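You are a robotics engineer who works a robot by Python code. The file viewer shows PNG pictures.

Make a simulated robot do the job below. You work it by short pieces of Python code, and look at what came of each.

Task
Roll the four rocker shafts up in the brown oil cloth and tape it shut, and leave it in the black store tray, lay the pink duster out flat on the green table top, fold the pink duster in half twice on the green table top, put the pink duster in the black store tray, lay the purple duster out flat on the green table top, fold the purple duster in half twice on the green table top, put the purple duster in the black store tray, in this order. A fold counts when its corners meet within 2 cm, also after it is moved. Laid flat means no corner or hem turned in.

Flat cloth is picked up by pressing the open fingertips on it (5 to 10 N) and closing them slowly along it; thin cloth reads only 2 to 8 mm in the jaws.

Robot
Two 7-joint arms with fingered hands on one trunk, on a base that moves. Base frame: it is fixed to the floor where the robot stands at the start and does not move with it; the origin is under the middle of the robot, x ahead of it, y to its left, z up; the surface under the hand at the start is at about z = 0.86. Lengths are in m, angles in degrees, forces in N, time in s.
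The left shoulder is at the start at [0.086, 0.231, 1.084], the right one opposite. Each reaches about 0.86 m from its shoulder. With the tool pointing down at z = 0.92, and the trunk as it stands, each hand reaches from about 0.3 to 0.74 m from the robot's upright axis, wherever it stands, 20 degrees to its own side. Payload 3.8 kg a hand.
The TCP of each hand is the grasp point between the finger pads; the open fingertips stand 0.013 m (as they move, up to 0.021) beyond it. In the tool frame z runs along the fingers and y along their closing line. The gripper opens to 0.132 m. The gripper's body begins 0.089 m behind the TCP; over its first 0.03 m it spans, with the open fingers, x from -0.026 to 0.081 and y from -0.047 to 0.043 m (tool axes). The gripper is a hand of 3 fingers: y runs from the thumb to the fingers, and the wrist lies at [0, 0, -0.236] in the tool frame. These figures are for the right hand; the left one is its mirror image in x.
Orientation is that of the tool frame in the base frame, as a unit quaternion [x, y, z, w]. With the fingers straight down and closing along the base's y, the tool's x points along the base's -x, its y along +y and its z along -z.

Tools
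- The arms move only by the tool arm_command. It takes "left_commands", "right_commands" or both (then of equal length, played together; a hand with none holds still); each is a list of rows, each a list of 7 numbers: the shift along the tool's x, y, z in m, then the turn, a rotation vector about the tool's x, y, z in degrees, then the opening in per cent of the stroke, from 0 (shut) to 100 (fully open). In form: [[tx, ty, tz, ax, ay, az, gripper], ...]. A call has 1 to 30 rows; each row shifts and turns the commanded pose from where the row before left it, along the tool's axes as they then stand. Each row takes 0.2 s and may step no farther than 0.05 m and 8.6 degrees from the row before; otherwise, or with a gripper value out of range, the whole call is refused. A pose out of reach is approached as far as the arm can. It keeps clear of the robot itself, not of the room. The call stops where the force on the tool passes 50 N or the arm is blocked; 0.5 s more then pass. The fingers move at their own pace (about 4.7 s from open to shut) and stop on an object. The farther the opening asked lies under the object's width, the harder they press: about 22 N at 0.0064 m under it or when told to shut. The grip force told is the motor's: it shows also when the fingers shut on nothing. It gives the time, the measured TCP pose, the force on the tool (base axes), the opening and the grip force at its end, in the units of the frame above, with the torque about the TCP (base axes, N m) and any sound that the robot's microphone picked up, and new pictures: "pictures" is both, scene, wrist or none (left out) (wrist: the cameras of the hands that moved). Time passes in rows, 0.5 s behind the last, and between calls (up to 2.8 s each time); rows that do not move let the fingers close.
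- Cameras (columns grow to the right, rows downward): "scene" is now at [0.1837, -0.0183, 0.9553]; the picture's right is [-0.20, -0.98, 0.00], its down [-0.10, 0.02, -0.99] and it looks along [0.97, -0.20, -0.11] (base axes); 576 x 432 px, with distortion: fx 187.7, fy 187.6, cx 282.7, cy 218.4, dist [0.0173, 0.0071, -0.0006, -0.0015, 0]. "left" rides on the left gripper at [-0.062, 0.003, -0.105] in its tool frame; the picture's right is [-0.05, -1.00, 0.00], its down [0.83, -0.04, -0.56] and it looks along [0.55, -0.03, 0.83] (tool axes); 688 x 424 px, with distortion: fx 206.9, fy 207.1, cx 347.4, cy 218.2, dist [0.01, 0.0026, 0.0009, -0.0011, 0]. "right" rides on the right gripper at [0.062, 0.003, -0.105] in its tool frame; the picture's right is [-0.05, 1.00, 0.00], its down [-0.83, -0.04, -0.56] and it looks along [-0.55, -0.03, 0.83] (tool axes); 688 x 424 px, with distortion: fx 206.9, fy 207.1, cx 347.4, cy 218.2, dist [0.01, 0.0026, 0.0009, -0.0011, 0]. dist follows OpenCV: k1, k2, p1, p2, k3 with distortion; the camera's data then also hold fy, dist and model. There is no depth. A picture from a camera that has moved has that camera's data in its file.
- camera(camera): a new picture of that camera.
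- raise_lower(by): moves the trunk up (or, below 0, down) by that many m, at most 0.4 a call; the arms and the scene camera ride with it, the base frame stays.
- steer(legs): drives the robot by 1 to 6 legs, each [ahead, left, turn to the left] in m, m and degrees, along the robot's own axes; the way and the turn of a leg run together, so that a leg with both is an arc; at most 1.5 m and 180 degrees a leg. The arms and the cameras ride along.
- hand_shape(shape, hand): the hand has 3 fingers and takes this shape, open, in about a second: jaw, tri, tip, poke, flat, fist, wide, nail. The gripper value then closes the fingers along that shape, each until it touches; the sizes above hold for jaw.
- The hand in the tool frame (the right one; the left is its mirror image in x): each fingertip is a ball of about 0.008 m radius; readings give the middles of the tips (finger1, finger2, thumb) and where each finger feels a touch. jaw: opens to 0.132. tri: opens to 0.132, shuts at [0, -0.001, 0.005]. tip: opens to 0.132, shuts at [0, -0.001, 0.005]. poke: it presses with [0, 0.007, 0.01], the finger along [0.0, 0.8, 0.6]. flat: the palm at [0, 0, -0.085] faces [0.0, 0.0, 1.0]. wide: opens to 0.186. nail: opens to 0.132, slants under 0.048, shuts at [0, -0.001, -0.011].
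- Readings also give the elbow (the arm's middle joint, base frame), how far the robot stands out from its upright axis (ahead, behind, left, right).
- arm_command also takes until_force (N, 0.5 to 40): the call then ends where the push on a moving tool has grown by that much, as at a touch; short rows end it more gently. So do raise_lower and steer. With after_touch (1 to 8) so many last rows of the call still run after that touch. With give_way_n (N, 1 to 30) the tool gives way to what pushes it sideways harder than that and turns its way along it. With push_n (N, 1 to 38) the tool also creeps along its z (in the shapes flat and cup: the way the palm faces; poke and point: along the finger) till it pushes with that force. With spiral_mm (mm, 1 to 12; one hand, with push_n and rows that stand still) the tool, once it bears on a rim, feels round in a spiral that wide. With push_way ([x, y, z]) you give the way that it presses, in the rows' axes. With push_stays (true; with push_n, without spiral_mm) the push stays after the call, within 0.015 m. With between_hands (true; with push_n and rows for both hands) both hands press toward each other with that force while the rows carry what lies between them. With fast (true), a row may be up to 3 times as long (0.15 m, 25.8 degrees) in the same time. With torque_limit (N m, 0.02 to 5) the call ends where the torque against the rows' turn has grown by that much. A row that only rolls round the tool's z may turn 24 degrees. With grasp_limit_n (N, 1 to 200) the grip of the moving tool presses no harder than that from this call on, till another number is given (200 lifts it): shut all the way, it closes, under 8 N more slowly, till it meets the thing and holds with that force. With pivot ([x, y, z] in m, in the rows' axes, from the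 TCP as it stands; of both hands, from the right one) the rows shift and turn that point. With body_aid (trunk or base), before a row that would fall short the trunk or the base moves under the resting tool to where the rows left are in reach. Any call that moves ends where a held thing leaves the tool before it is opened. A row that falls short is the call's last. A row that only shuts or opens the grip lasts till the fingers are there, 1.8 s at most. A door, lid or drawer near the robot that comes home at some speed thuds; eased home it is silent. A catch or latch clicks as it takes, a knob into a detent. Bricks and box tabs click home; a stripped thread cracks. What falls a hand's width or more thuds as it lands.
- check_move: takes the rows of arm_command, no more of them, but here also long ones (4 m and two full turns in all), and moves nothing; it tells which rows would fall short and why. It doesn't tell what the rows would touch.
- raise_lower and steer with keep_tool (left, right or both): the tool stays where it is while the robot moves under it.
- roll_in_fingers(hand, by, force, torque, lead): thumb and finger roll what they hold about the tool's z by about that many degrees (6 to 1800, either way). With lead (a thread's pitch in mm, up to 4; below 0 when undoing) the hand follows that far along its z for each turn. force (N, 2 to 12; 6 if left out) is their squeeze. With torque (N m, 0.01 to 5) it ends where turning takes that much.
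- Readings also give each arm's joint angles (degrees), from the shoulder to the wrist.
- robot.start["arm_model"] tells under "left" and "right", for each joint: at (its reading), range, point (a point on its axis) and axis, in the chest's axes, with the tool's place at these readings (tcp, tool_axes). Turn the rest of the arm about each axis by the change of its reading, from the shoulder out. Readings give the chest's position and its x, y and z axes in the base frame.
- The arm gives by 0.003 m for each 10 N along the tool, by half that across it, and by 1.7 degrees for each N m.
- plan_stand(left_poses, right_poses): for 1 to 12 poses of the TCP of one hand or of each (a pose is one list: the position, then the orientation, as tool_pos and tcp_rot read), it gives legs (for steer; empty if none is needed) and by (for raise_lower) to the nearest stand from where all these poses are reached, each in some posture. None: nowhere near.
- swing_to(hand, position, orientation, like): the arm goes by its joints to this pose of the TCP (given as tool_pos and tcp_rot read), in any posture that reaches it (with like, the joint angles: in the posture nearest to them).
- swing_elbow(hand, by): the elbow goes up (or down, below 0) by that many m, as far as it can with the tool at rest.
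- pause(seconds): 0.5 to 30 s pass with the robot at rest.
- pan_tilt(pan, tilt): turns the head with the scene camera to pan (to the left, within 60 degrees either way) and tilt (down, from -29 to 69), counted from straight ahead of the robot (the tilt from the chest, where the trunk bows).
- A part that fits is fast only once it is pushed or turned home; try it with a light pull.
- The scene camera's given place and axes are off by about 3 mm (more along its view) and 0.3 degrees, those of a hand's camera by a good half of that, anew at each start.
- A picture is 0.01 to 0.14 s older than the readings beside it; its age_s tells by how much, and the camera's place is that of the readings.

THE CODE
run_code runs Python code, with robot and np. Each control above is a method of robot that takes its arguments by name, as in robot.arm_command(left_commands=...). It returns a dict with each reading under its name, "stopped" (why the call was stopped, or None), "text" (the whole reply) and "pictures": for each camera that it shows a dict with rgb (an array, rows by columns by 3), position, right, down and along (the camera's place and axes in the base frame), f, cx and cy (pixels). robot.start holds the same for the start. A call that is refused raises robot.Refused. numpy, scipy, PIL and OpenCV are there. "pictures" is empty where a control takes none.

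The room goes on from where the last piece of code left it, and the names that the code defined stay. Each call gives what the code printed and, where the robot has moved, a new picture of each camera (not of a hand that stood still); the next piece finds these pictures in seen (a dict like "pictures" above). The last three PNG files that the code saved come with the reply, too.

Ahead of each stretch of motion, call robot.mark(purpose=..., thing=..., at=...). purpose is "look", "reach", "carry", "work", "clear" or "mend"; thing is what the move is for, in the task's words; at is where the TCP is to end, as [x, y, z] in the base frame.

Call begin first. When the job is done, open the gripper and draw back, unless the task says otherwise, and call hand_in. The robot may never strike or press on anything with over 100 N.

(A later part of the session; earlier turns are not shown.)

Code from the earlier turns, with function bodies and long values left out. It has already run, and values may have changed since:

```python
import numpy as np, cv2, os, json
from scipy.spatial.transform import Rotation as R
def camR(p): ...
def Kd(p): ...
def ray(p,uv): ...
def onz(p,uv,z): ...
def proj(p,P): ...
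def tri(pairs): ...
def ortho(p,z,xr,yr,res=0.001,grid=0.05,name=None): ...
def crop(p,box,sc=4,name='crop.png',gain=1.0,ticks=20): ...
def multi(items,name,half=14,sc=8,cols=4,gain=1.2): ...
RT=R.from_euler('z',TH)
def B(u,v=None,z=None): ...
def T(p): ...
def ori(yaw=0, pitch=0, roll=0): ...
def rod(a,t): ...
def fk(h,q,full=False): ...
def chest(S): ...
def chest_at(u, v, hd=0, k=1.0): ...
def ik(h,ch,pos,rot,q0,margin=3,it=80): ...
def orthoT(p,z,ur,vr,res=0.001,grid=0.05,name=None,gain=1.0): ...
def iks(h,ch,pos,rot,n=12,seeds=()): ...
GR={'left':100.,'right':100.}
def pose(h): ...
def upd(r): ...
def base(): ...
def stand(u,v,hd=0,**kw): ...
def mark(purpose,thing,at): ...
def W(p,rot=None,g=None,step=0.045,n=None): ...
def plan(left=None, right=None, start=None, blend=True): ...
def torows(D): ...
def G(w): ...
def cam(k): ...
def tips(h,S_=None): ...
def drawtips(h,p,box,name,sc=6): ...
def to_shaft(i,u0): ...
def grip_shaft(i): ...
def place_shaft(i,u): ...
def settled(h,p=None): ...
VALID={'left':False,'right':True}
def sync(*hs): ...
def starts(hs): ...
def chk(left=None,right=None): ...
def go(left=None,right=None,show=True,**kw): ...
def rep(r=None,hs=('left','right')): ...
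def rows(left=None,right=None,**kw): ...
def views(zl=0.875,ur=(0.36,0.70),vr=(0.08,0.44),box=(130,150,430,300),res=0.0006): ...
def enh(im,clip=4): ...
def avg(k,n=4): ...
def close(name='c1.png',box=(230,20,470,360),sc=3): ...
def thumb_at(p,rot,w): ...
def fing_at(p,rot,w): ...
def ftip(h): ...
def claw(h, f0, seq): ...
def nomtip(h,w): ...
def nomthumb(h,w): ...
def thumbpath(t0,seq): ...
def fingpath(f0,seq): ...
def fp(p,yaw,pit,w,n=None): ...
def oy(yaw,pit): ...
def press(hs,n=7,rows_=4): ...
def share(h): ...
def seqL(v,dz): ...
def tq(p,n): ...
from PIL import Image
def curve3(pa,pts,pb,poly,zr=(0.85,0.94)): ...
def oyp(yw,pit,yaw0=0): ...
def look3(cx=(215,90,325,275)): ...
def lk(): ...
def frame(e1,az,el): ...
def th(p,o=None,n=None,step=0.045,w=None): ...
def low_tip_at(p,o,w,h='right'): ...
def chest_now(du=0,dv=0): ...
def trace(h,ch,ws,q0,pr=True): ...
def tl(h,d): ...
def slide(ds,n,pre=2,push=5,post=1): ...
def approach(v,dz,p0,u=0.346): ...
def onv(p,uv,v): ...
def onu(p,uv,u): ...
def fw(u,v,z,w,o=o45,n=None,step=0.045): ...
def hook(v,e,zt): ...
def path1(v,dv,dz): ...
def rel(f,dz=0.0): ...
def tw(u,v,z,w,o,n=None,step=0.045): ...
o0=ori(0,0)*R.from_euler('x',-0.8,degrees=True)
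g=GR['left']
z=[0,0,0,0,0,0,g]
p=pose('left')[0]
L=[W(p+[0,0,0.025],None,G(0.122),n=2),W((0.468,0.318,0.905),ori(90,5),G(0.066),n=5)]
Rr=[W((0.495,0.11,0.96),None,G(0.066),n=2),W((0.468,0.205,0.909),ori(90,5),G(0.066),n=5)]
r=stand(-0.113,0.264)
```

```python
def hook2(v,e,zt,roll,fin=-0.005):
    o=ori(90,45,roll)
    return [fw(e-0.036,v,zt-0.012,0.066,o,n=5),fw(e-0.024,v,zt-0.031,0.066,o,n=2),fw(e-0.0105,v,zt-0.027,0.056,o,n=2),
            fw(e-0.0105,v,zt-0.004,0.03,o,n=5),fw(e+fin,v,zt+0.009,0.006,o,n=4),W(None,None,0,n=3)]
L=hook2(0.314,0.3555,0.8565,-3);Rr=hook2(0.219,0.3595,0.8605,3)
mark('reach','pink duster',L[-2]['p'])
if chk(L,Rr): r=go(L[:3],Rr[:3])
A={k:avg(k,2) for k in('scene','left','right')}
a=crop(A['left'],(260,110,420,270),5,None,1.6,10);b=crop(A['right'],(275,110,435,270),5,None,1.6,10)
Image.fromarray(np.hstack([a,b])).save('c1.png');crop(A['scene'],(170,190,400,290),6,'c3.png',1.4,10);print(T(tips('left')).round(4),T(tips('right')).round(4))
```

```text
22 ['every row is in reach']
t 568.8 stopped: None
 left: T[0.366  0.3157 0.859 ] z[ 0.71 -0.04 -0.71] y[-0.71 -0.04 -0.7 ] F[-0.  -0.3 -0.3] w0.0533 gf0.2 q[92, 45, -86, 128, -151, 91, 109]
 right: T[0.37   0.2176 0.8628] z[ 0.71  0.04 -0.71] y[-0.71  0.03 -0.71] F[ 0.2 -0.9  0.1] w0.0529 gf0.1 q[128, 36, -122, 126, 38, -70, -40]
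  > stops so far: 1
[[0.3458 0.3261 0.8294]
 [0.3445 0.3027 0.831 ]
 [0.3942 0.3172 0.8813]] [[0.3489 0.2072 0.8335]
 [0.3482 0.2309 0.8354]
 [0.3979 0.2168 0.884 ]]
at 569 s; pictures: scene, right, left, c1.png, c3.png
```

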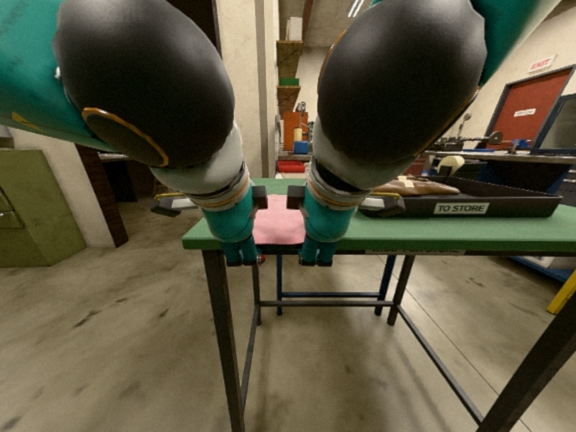

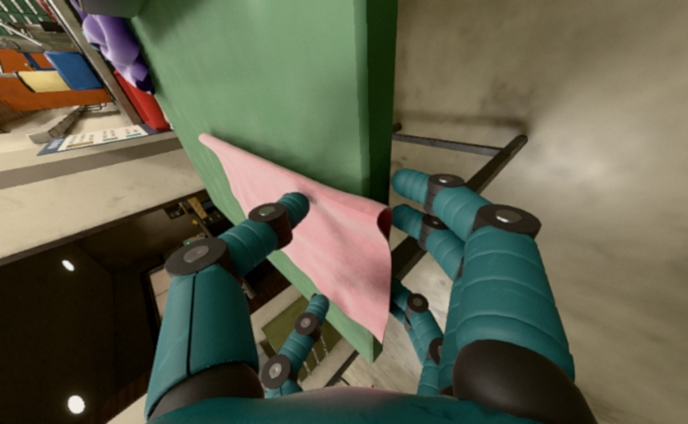

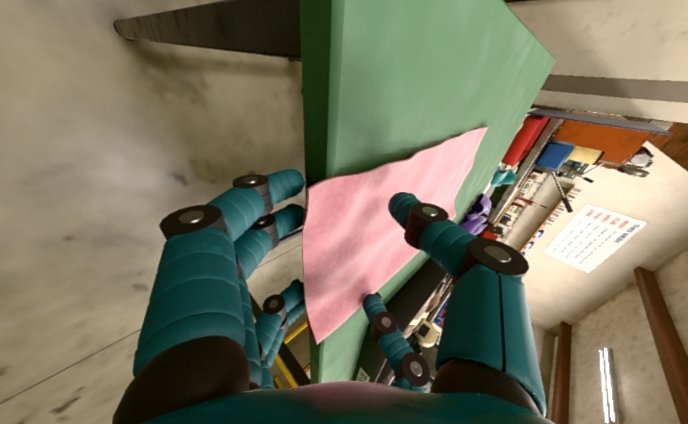

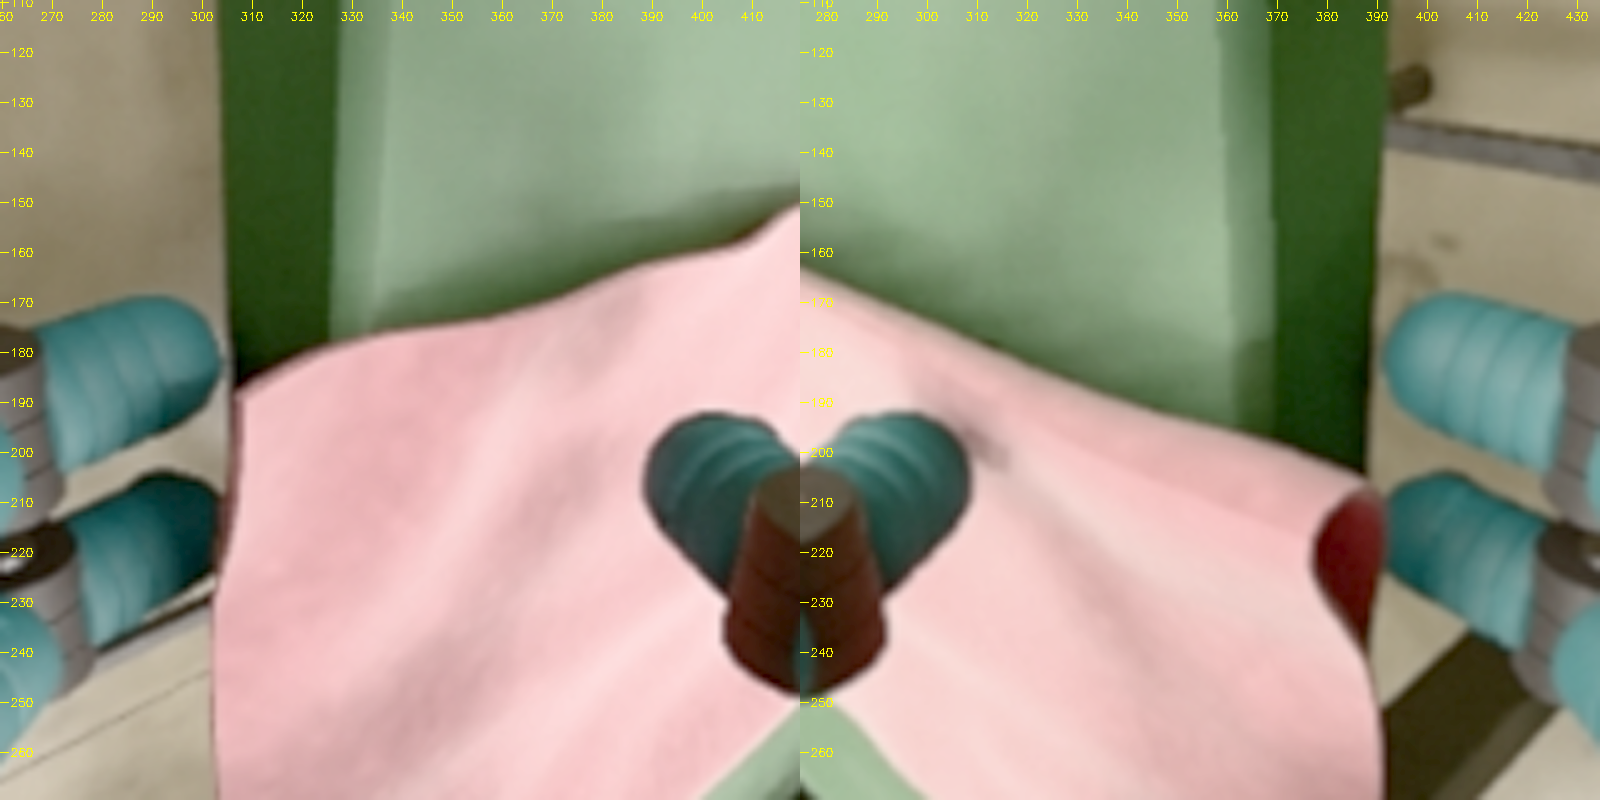

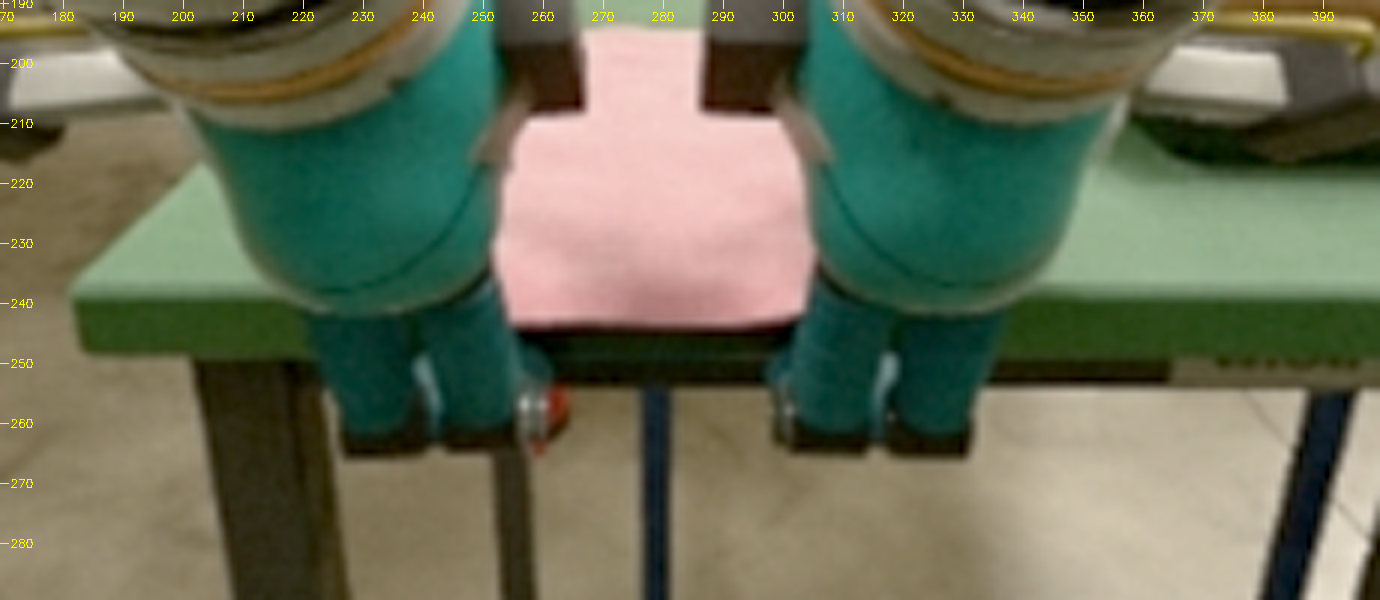

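```python
for uv in[(307,189),(303,240)]: print('L',[T(onz(A['left'],uv,z)).round(4) for z in(0.850,0.855,0.860)])
for uv in[(388,207),(391,222),(377,220)]: print('R',[T(onz(A['right'],uv,z)).round(4) for z in(0.855,0.860,0.865,0.872)])
print('edge L',T(onz(A['left'],(336,160),0.8565)).round(4),onu(A['left'],(326,160),0.3555).round(4),onu(A['left'],(305,160),0.3555).round(4))
print('edge R',T(onz(A['right'],(361,170),0.8605)).round(4),onu(A['right'],(369,170),0.3595).round(4),onu(A['right'],(389,170),0.3595).round(4))
```

```text
L [array([0.3449, 0.3297, 0.85  ]), array([0.3414, 0.333 , 0.855 ]), array([0.3379, 0.3363, 0.86  ])]
L [array([0.3411, 0.2972, 0.85  ]), array([0.3379, 0.3026, 0.855 ]), array([0.3346, 0.308 , 0.86  ])]
R [array([0.3477, 0.2116, 0.855 ]), array([0.3442, 0.2077, 0.86  ]), array([0.3408, 0.2037, 0.865 ]), array([0.3359, 0.1982, 0.872 ])]
R [array([0.3454, 0.2204, 0.855 ]), array([0.3421, 0.2159, 0.86  ]), array([0.3388, 0.2114, 0.865 ]), array([0.3342, 0.205 , 0.872 ])]
R [array([0.355 , 0.2235, 0.855 ]), array([0.3511, 0.2188, 0.86  ]), array([0.3471, 0.214 , 0.865 ]), array([0.3416, 0.2074, 0.872 ])]
edge L [0.3578 0.3444 0.8565] [0.3555 0.3433 0.8517] [0.3555 0.3374 0.8339]
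edge R [0.3606 0.1921 0.8605] [0.3595 0.1935 0.8557] [0.3595 0.1998 0.8382]
at 569 s; pictures: none, as the robot has not moved
```

```python
r=go(L[3:],Rr[3:])
A={k:avg(k,2) for k in('scene','left','right')}
a=crop(A['left'],(260,110,420,300),5,None,1.6,10);b=crop(A['right'],(275,110,435,300),5,None,1.6,10)
Image.fromarray(np.hstack([a,b])).save('c1.png');crop(A['scene'],(170,190,400,290),6,'c3.png',1.4,10);print(T(tips('left')).round(4),T(tips('right')).round(4))
```

```text
t 572.9 stopped: None
 left: T[0.3542 0.3139 0.8759] z[ 0.71 -0.04 -0.71] y[-0.71 -0.04 -0.71] F[ 0.2 -2.5 -0.3] w0.0 gf22.1 q[94, 45, -84, 131, -149, 95, 110]
 right: T[0.3586 0.2186 0.8805] z[ 0.71  0.04 -0.71] y[-0.71  0.03 -0.71] F[0.3 1.5 0. ] w0.0033 gf22.5 q[131, 36, -121, 129, 41, -71, -39]
  > stops so far: 1
[[0.3542 0.3253 0.867 ]
 [0.3551 0.3012 0.8686]
 [0.3625 0.3143 0.8758]] [[0.356  0.2073 0.8723]
 [0.3568 0.2308 0.8736]
 [0.3632 0.2192 0.8828]]
at 573 s; pictures: scene, right, left, c1.png, c3.png
```

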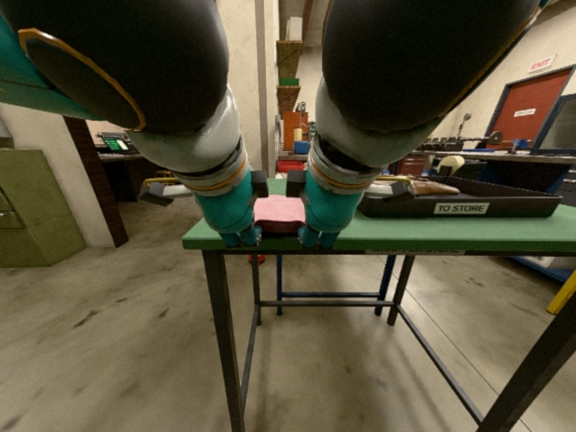

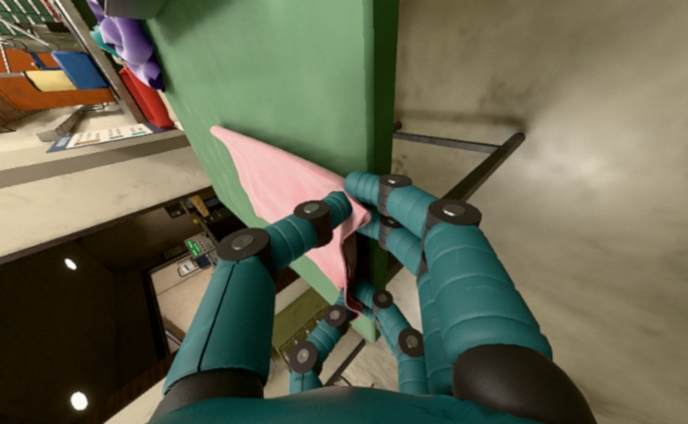

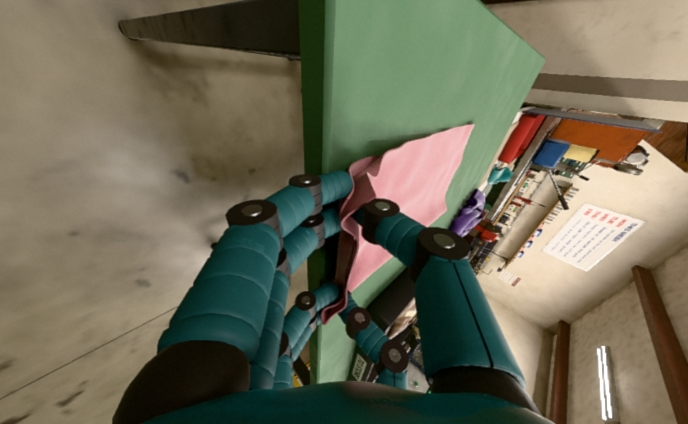

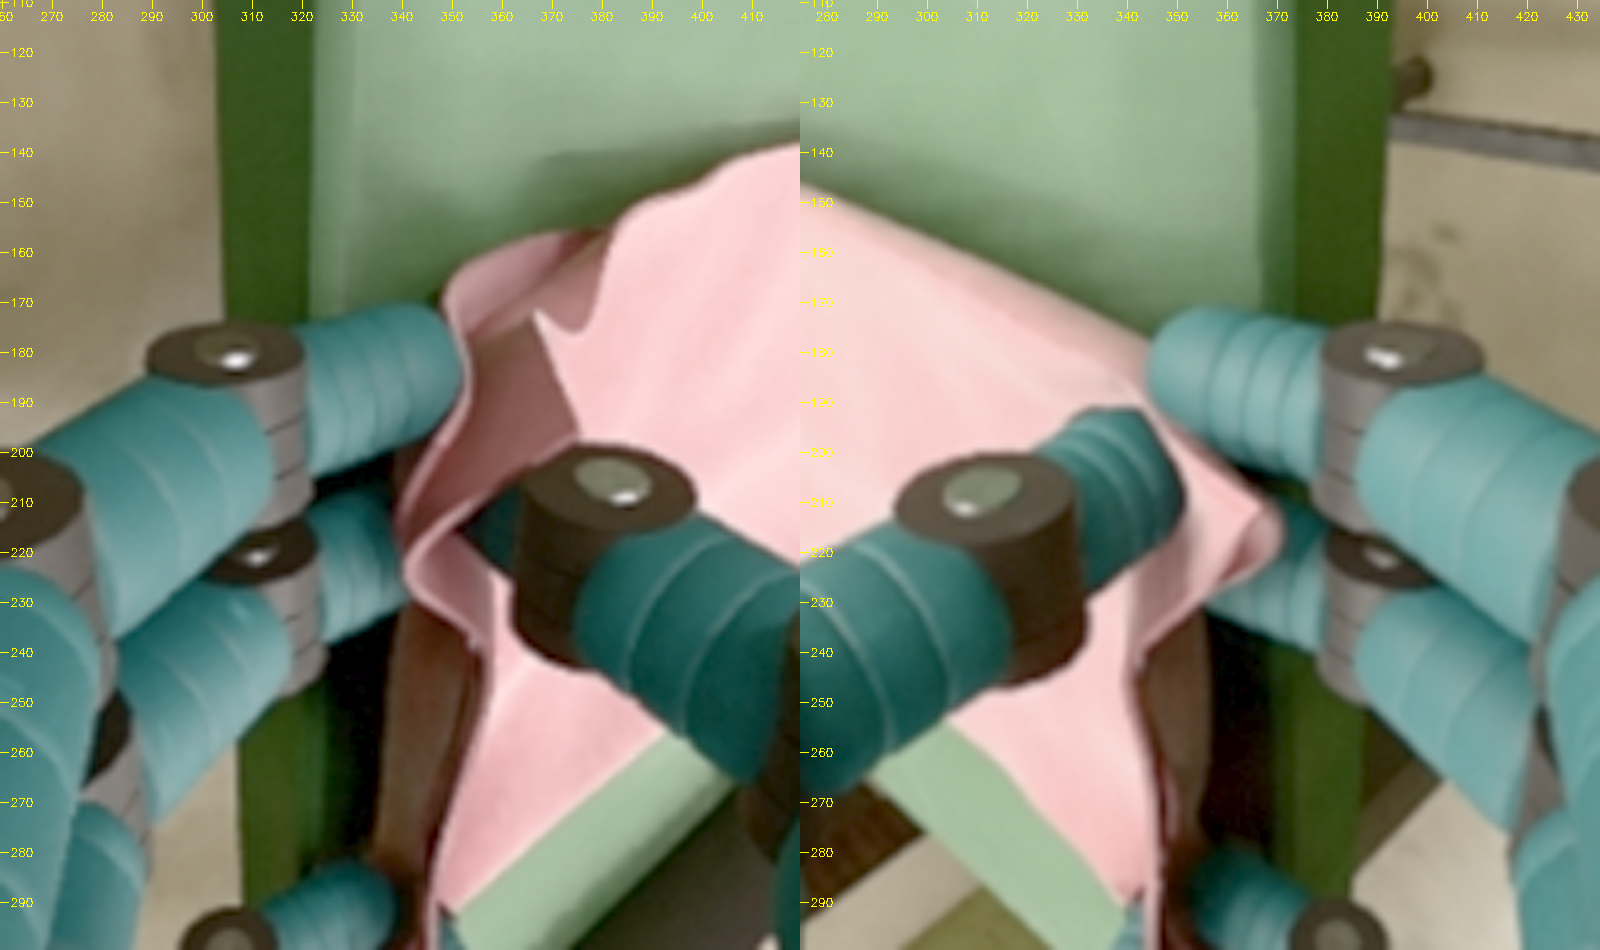

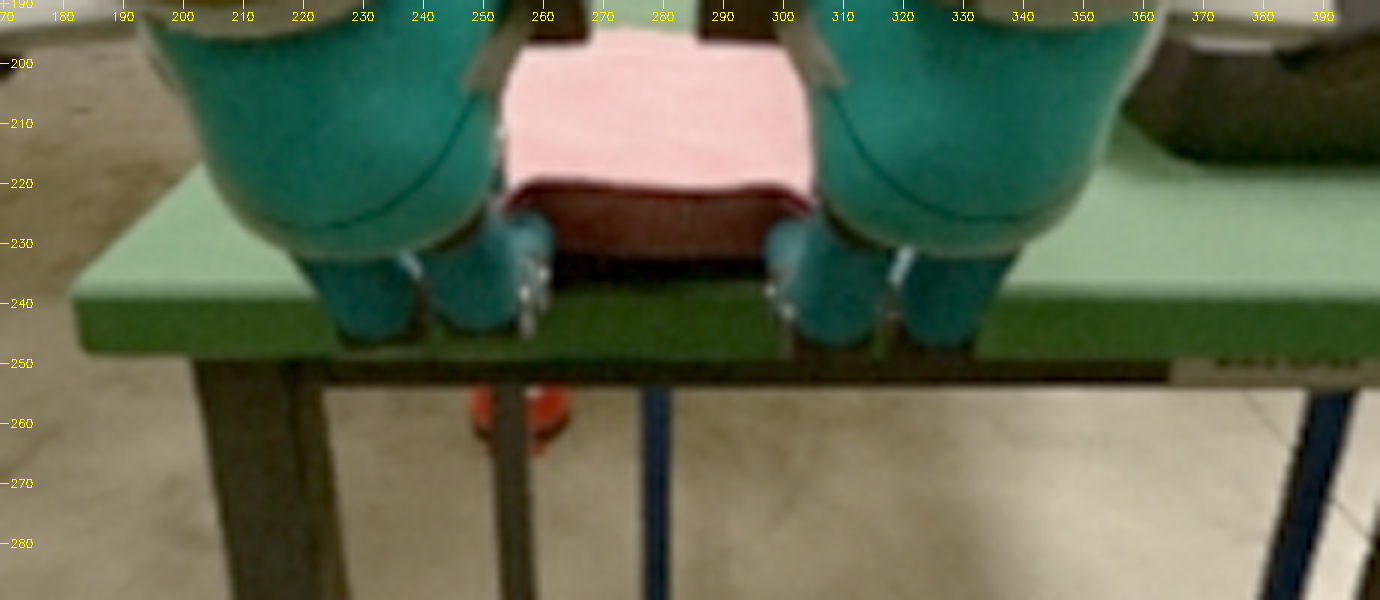

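```python
mark('work','pink duster',(0.44,0.314,0.965))
def path2(v,dv,dz,roll):
    return [W((0.366,v+dv*0.3,0.903+dz),ori(90,35,roll),0,n=2),W((0.398,v+dv*0.7,0.940+dz),ori(90,16,roll),0,n=3),W((0.440,v+dv,0.965+dz),ori(90,-2,roll),0,n=3)]
L=path2(0.314,-0.001,0.0,-3);Rr=path2(0.219,0.001,0.004,3)
if chk(L,Rr): r=go(L,Rr)
A=views(0.861,(0.36,0.68),(0.12,0.42),(200,130,360,260))
```

```text
8 ['every row is in reach']
t 575.0 stopped: None
 left: T[0.4391 0.3126 0.9645] z[-0.04 -0.05 -1.  ] y[-1.    0.    0.04] F[-0.3 -3.5 -0.3] w0.0 gf21.9 q[107, 39, -67, 73, -86, 96, 58]
 right: T[0.4394 0.2201 0.9697] z[-0.04  0.06 -1.  ] y[-1.   -0.01  0.04] F[ 0.3  2.2 -0.2] w0.0022 gf21.8 q[129, 40, -105, 73, 124, -75, -130]
  > stops so far: 1
at 575 s; pictures: scene, right, left, o.png, c3.png
```

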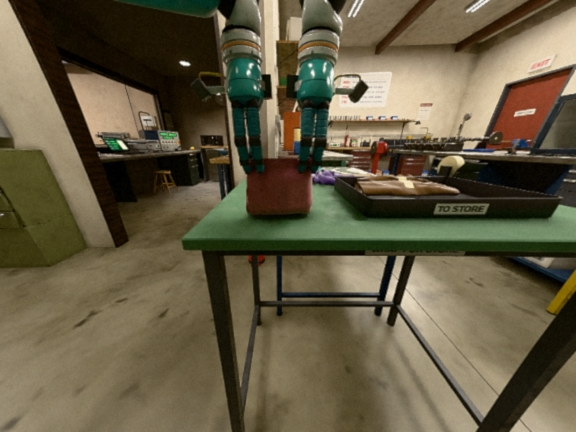

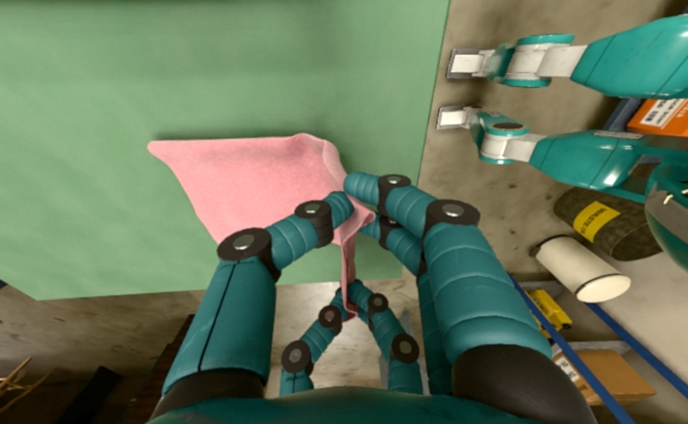

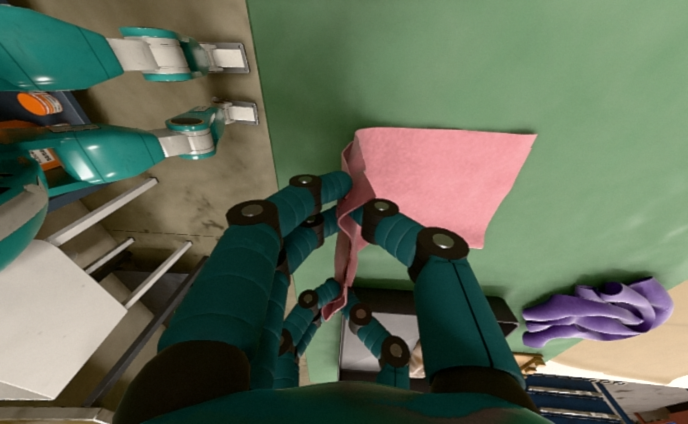

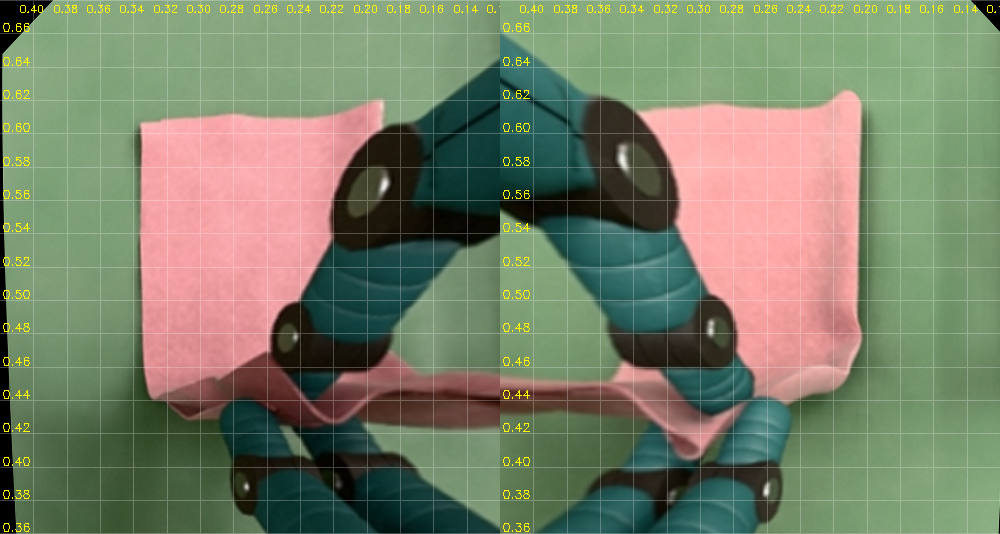

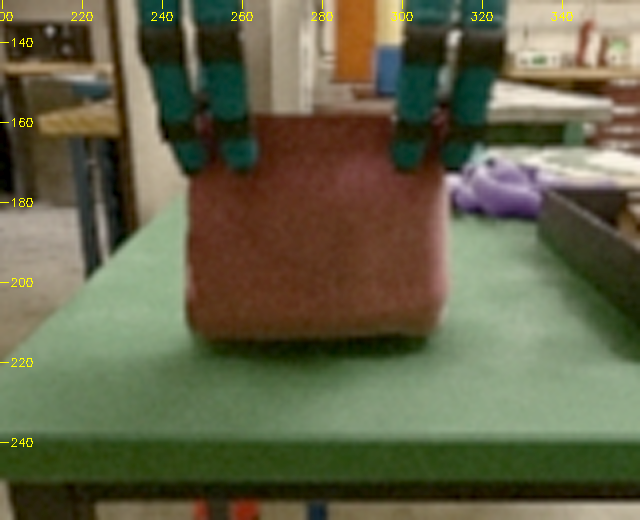

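```python
mark('work','pink duster',(0.55,0.314,0.905))
r=go([W((0.474,0.3120,0.968),ori(90,-6,-3),0,n=2)],[W((0.476,0.2215,0.972),ori(90,-6,3),0,n=2)])
r=stand(0.01,0.264,keep_tool='both');VALID['left']=VALID['right']=False;rep(r)
A=views(0.861,(0.36,0.68),(0.12,0.42),(200,130,360,260))
```

```text
t 576.0 stopped: None
 left: T[0.473  0.3119 0.9681] z[-0.11 -0.06 -0.99] y[-0.99  0.01  0.11] F[-0.3 -1.6 -0.3] w0.0 gf22.4 q[110, 32, -68, 54, -84, 99, 46]
 right: T[0.4749 0.2216 0.9718] z[-0.1   0.05 -0.99] y[-0.99 -0.01  0.1 ] F[0.3 0.5 0.1] w0.0022 gf22.2 q[125, 32, -105, 52, 128, -84, -140]
  > stops so far: 1
base (array([0.0114, 0.2663]), np.float64(0.0))
t 579.4 stopped: None
 left: T[0.474  0.3123 0.9682] z[-0.11 -0.06 -0.99] y[-0.99  0.    0.11] F[ 0.2 -1.   0. ] w0.0 gf22.0 q[104, 46, -64, 96, -80, 97, 74]
 right: T[0.4762 0.222  0.9727] z[-0.1   0.05 -0.99] y[-1.   -0.01  0.1 ] F[ 0.3 -0.1  0.4] w0.0022 gf22.0 q[134, 47, -107, 95, 125, -70, -118]
  > stops so far: 1
at 579 s; pictures: scene, right, left, o.png, c3.png
```

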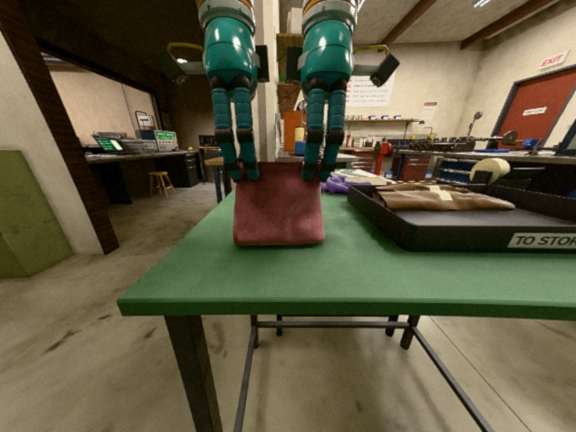

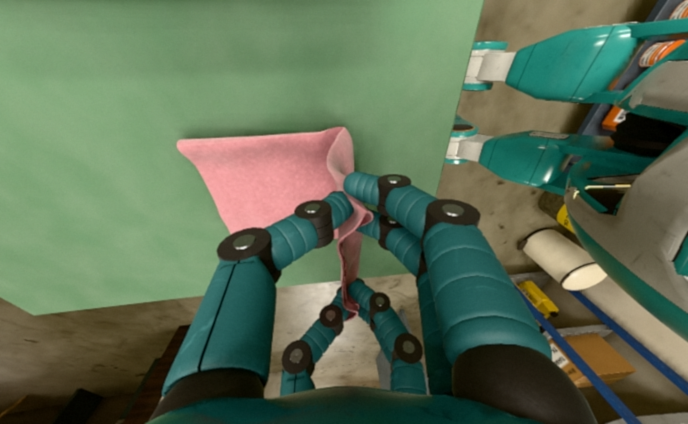

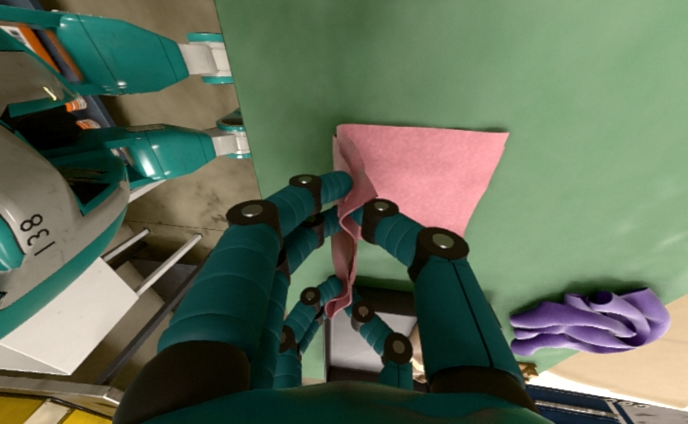

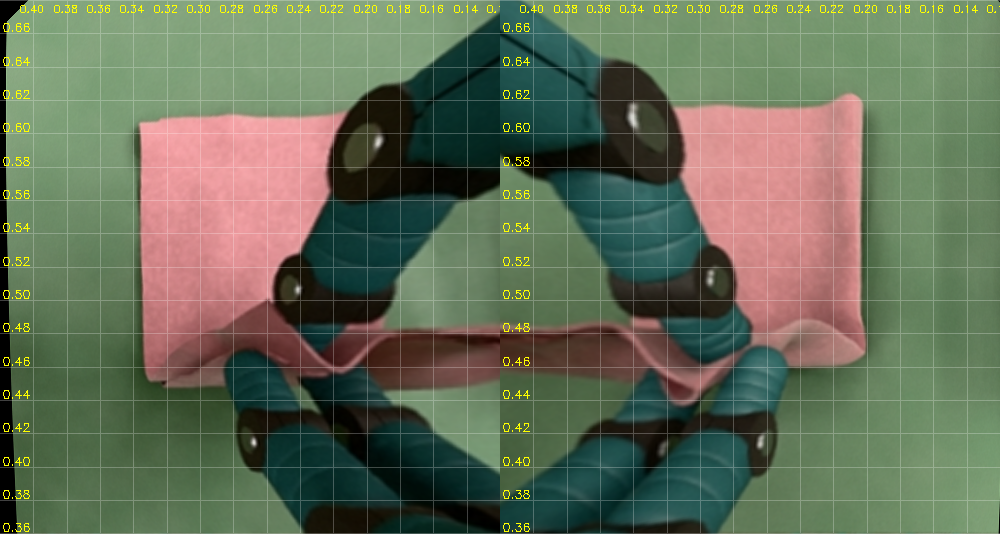

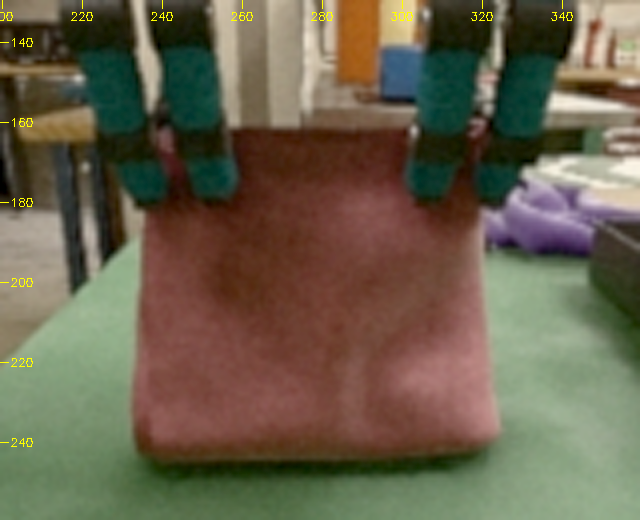

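```python
sync()
mark('work','pink duster',(0.570,0.3115,0.884))
L=[W((0.520,0.3115,0.933),ori(90,-13,-3),0,n=3),W((0.568,0.3115,0.885),ori(90,-19,-3),0,n=5)]
Rr=[W((0.525,0.2205,0.939),ori(90,-13,3),0,n=3),W((0.576,0.220,0.892),ori(90,-19,3),0,n=5)]
if chk(L,Rr): r=go(L,Rr)
A=views(0.862,(0.40,0.68),(0.12,0.42),(200,160,360,260))
a=crop(A['left'],(230,100,450,300),4,None,1.6,10);b=crop(A['right'],(250,100,470,300),4,None,1.6,10)
Image.fromarray(np.hstack([a,b])).save('c1.png')
```

```text
8 ['every row is in reach']
t 581.5 stopped: None
 left: T[0.5686 0.3115 0.885 ] z[-0.33 -0.05 -0.94] y[-0.95  0.02  0.33] F[ 0.1 -3.   0.3] w0.0 gf22.3 q[103, 26, -70, 45, -81, 101, 41]
 right: T[0.5763 0.2202 0.8917] z[-0.33  0.05 -0.94] y[-0.95 -0.02  0.33] F[0.3 1.9 0.2] w0.0022 gf22.1 q[115, 24, -104, 40, 131, -91, -146]
  > stops so far: 1
at 581 s; pictures: scene, right, left, o.png, c3.png, c1.png
```

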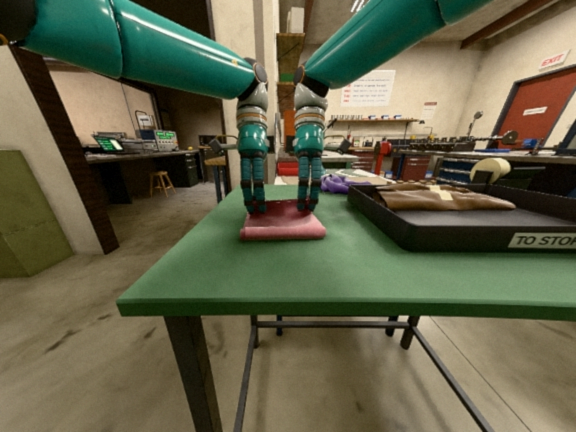

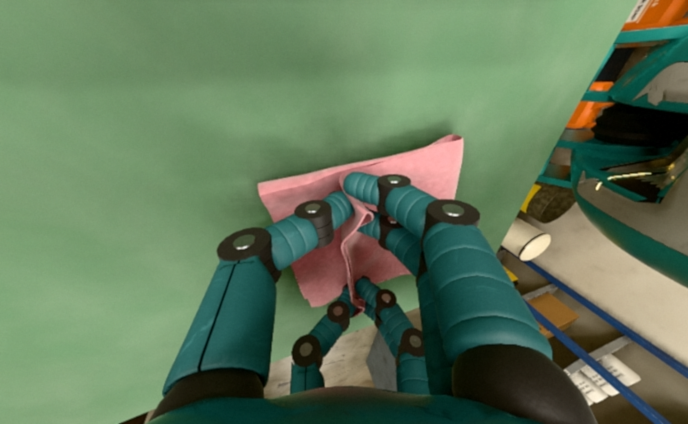

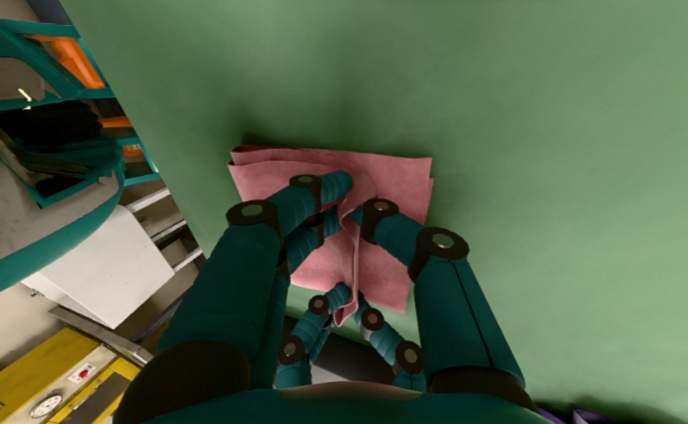

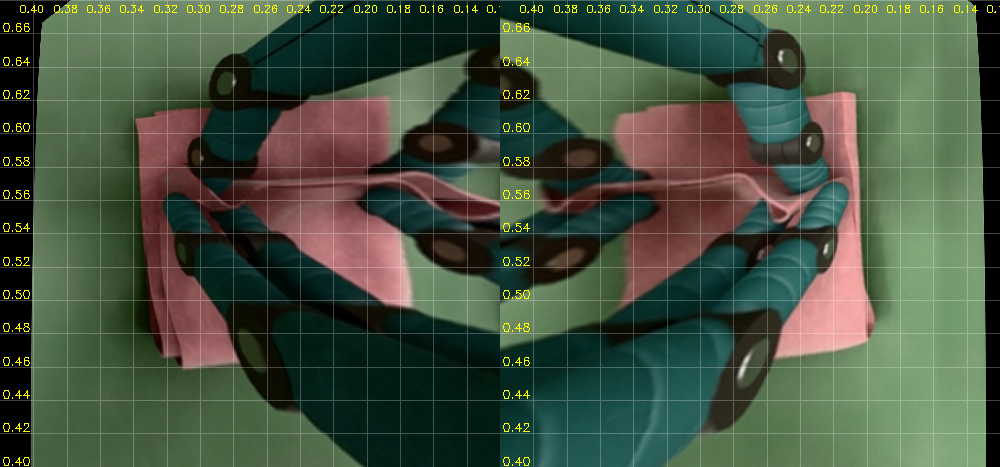

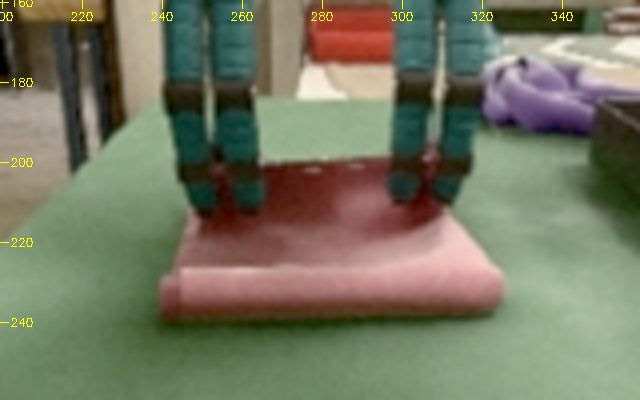

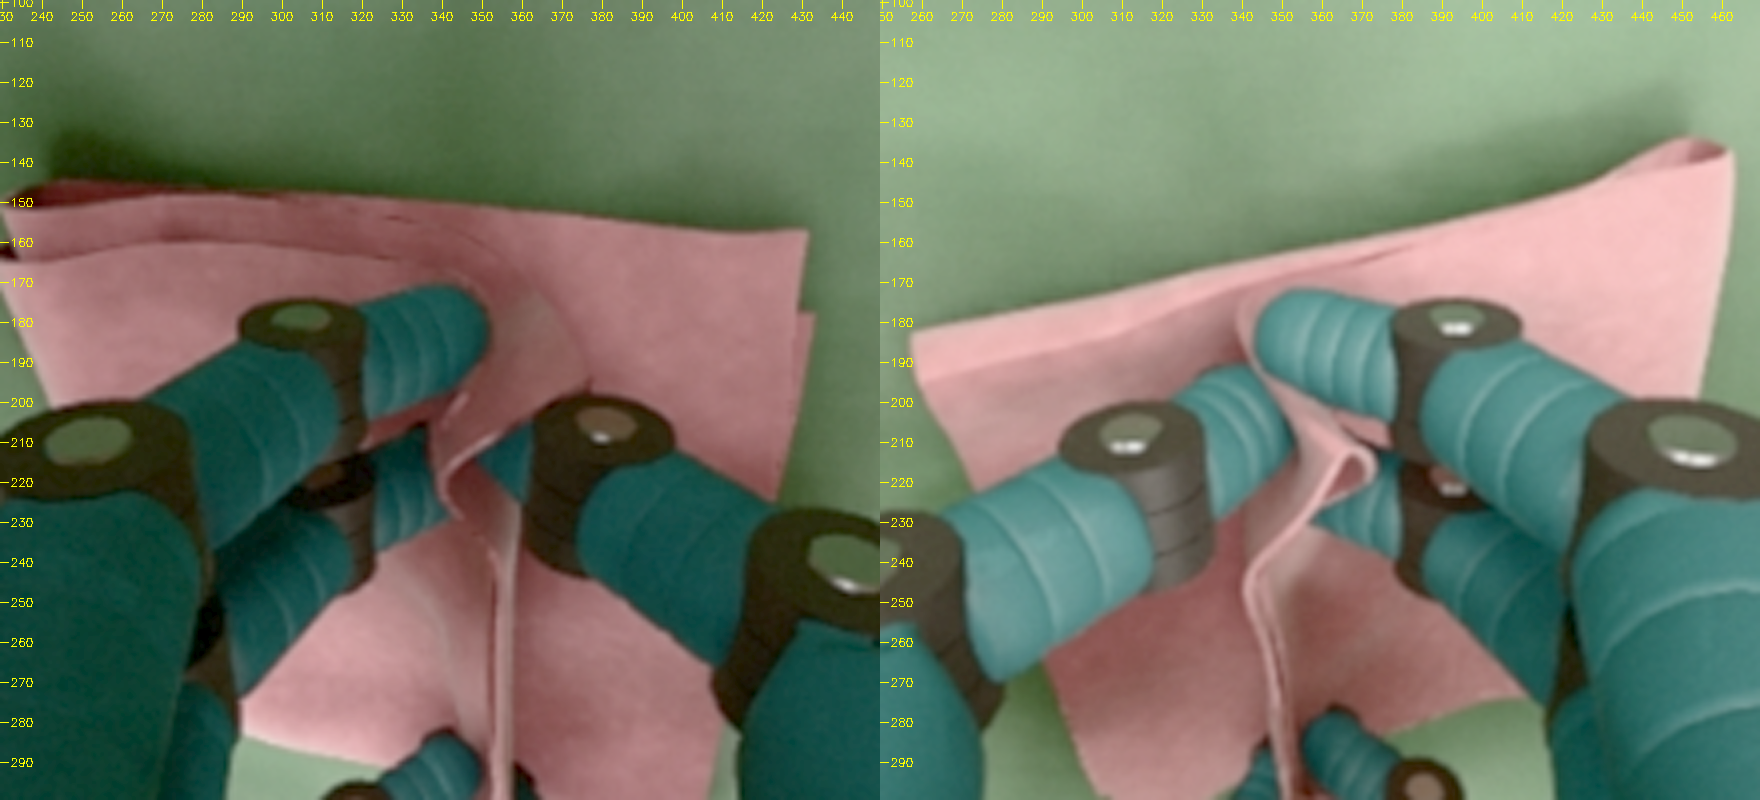

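```python
L=[W((0.578,0.3135,0.882),ori(90,-19,-3),0,n=2)]
Rr=[W((0.586,0.2225,0.889),ori(90,-19,3),0,n=2)]
if chk(L,Rr): r=go(L,Rr)
A=views(0.862,(0.40,0.68),(0.12,0.42),(200,160,360,260))
a=crop(A['left'],(230,100,450,300),4,None,1.6,10);b=crop(A['right'],(250,100,470,300),4,None,1.6,10)
Image.fromarray(np.hstack([a,b])).save('c1.png')
```

```text
2 ['every row is in reach']
t 582.3 stopped: None
 left: T[0.578  0.3139 0.8823] z[-0.32 -0.05 -0.94] y[-0.95  0.02  0.32] F[ 0.2 -2.6 -0.3] w0.0 gf22.2 q[104, 24, -70, 40, -81, 102, 38]
 right: T[0.5857 0.2226 0.8881] z[-0.33  0.05 -0.94] y[-0.94 -0.02  0.33] F[0.1 1.6 0.3] w0.0022 gf22.6 q[114, 20, -104, 31, 131, -94, -150]
  > stops so far: 1
at 582 s; pictures: scene, right, left, o.png, c3.png, c1.png
```

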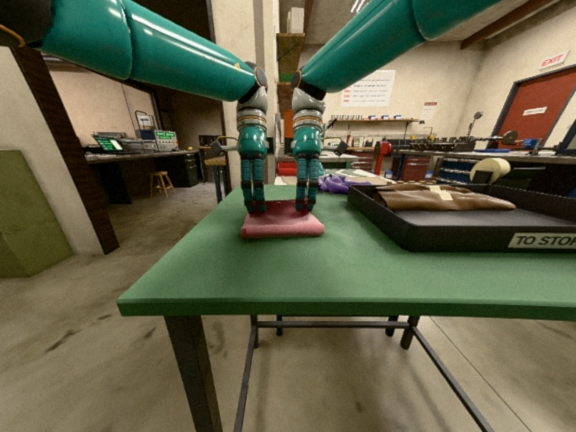

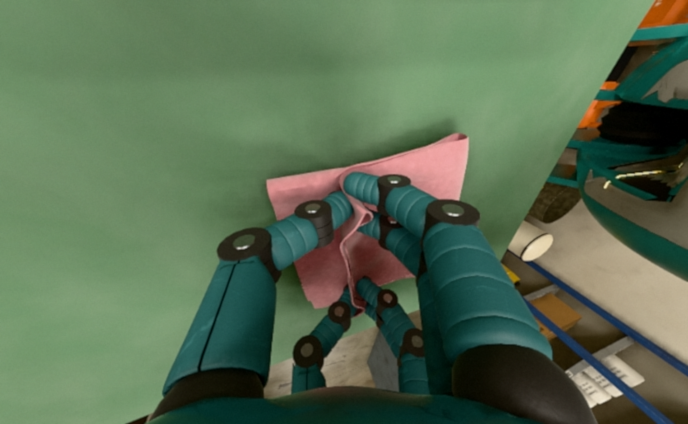

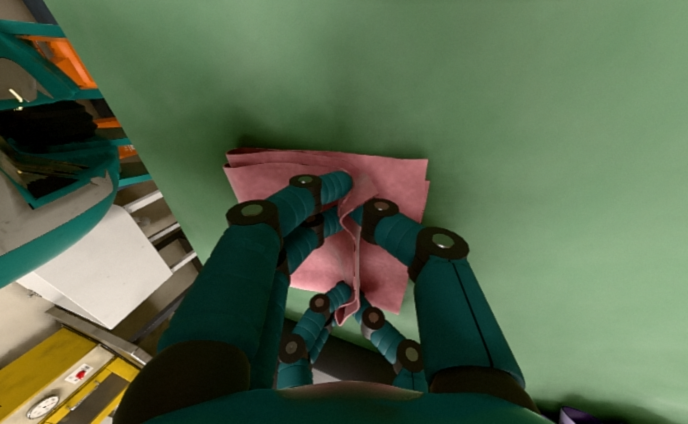

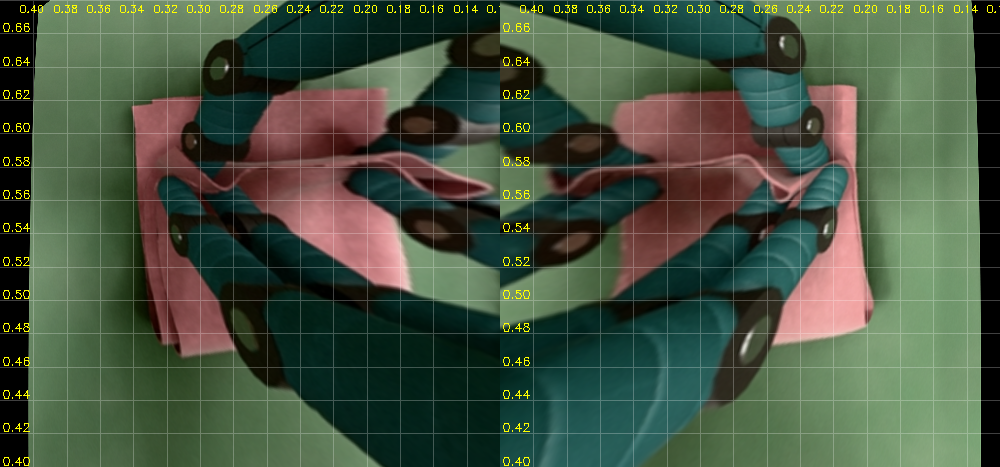

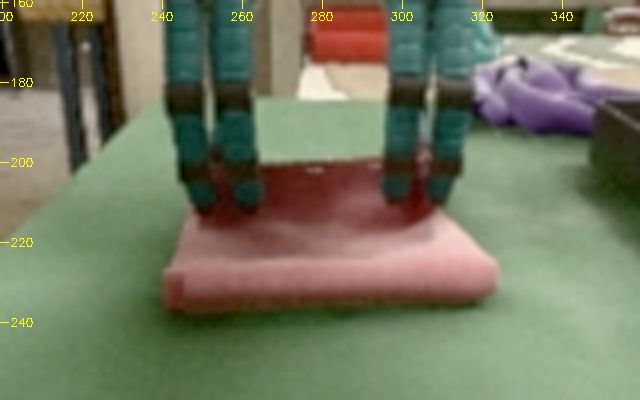

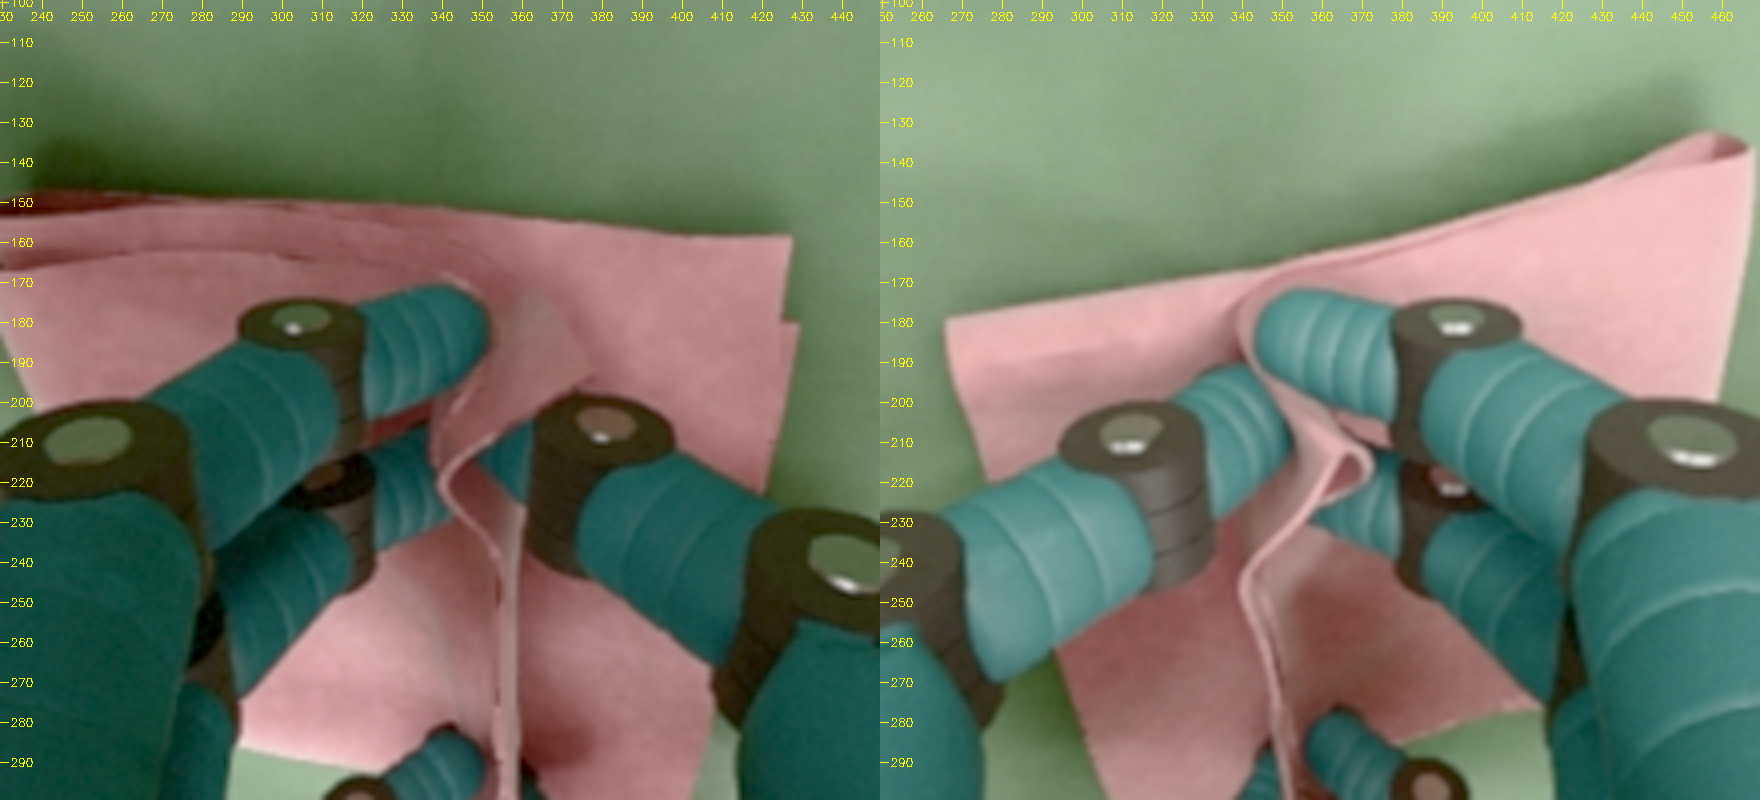

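```python
def meas2():
    A={k:cam(k) for k in('scene','left','right')}
    a=orthoT(A['right'],0.866,(0.44,0.66),(0.16,0.38),0.0003,0.01);b=orthoT(A['left'],0.862,(0.44,0.66),(0.16,0.38),0.0003,0.01)
    Image.fromarray(np.hstack([b,a])).save('o.png');crop(A['scene'],(220,170,350,255),7,'c3.png',1.4,10);return A
A0=meas2();Image.open('o.png').save('o0.png')
L=[W((0.563,0.3145,0.914),ori(90,-19,-3),0,n=3)]
Rr=[W((0.570,0.2235,0.920),ori(90,-19,3),0,n=3)]
if chk(L,Rr): r=go(L,Rr)
A=meas2()
```

```text
3 ['every row is in reach']
t 583.4 stopped: None
 left: T[0.5639 0.3148 0.914 ] z[-0.32 -0.05 -0.95] y[-0.95  0.02  0.32] F[ 0.3 -2.2 -0.3] w0.0 gf22.5 q[104, 28, -69, 49, -79, 103, 44]
 right: T[0.5696 0.2238 0.9195] z[-0.33  0.05 -0.94] y[-0.95 -0.01  0.32] F[0.  1.5 0.1] w0.0022 gf21.9 q[118, 26, -104, 44, 133, -92, -144]
  > stops so far: 1
at 583 s; pictures: scene, right, left, o0.png, o.png, c3.png
```

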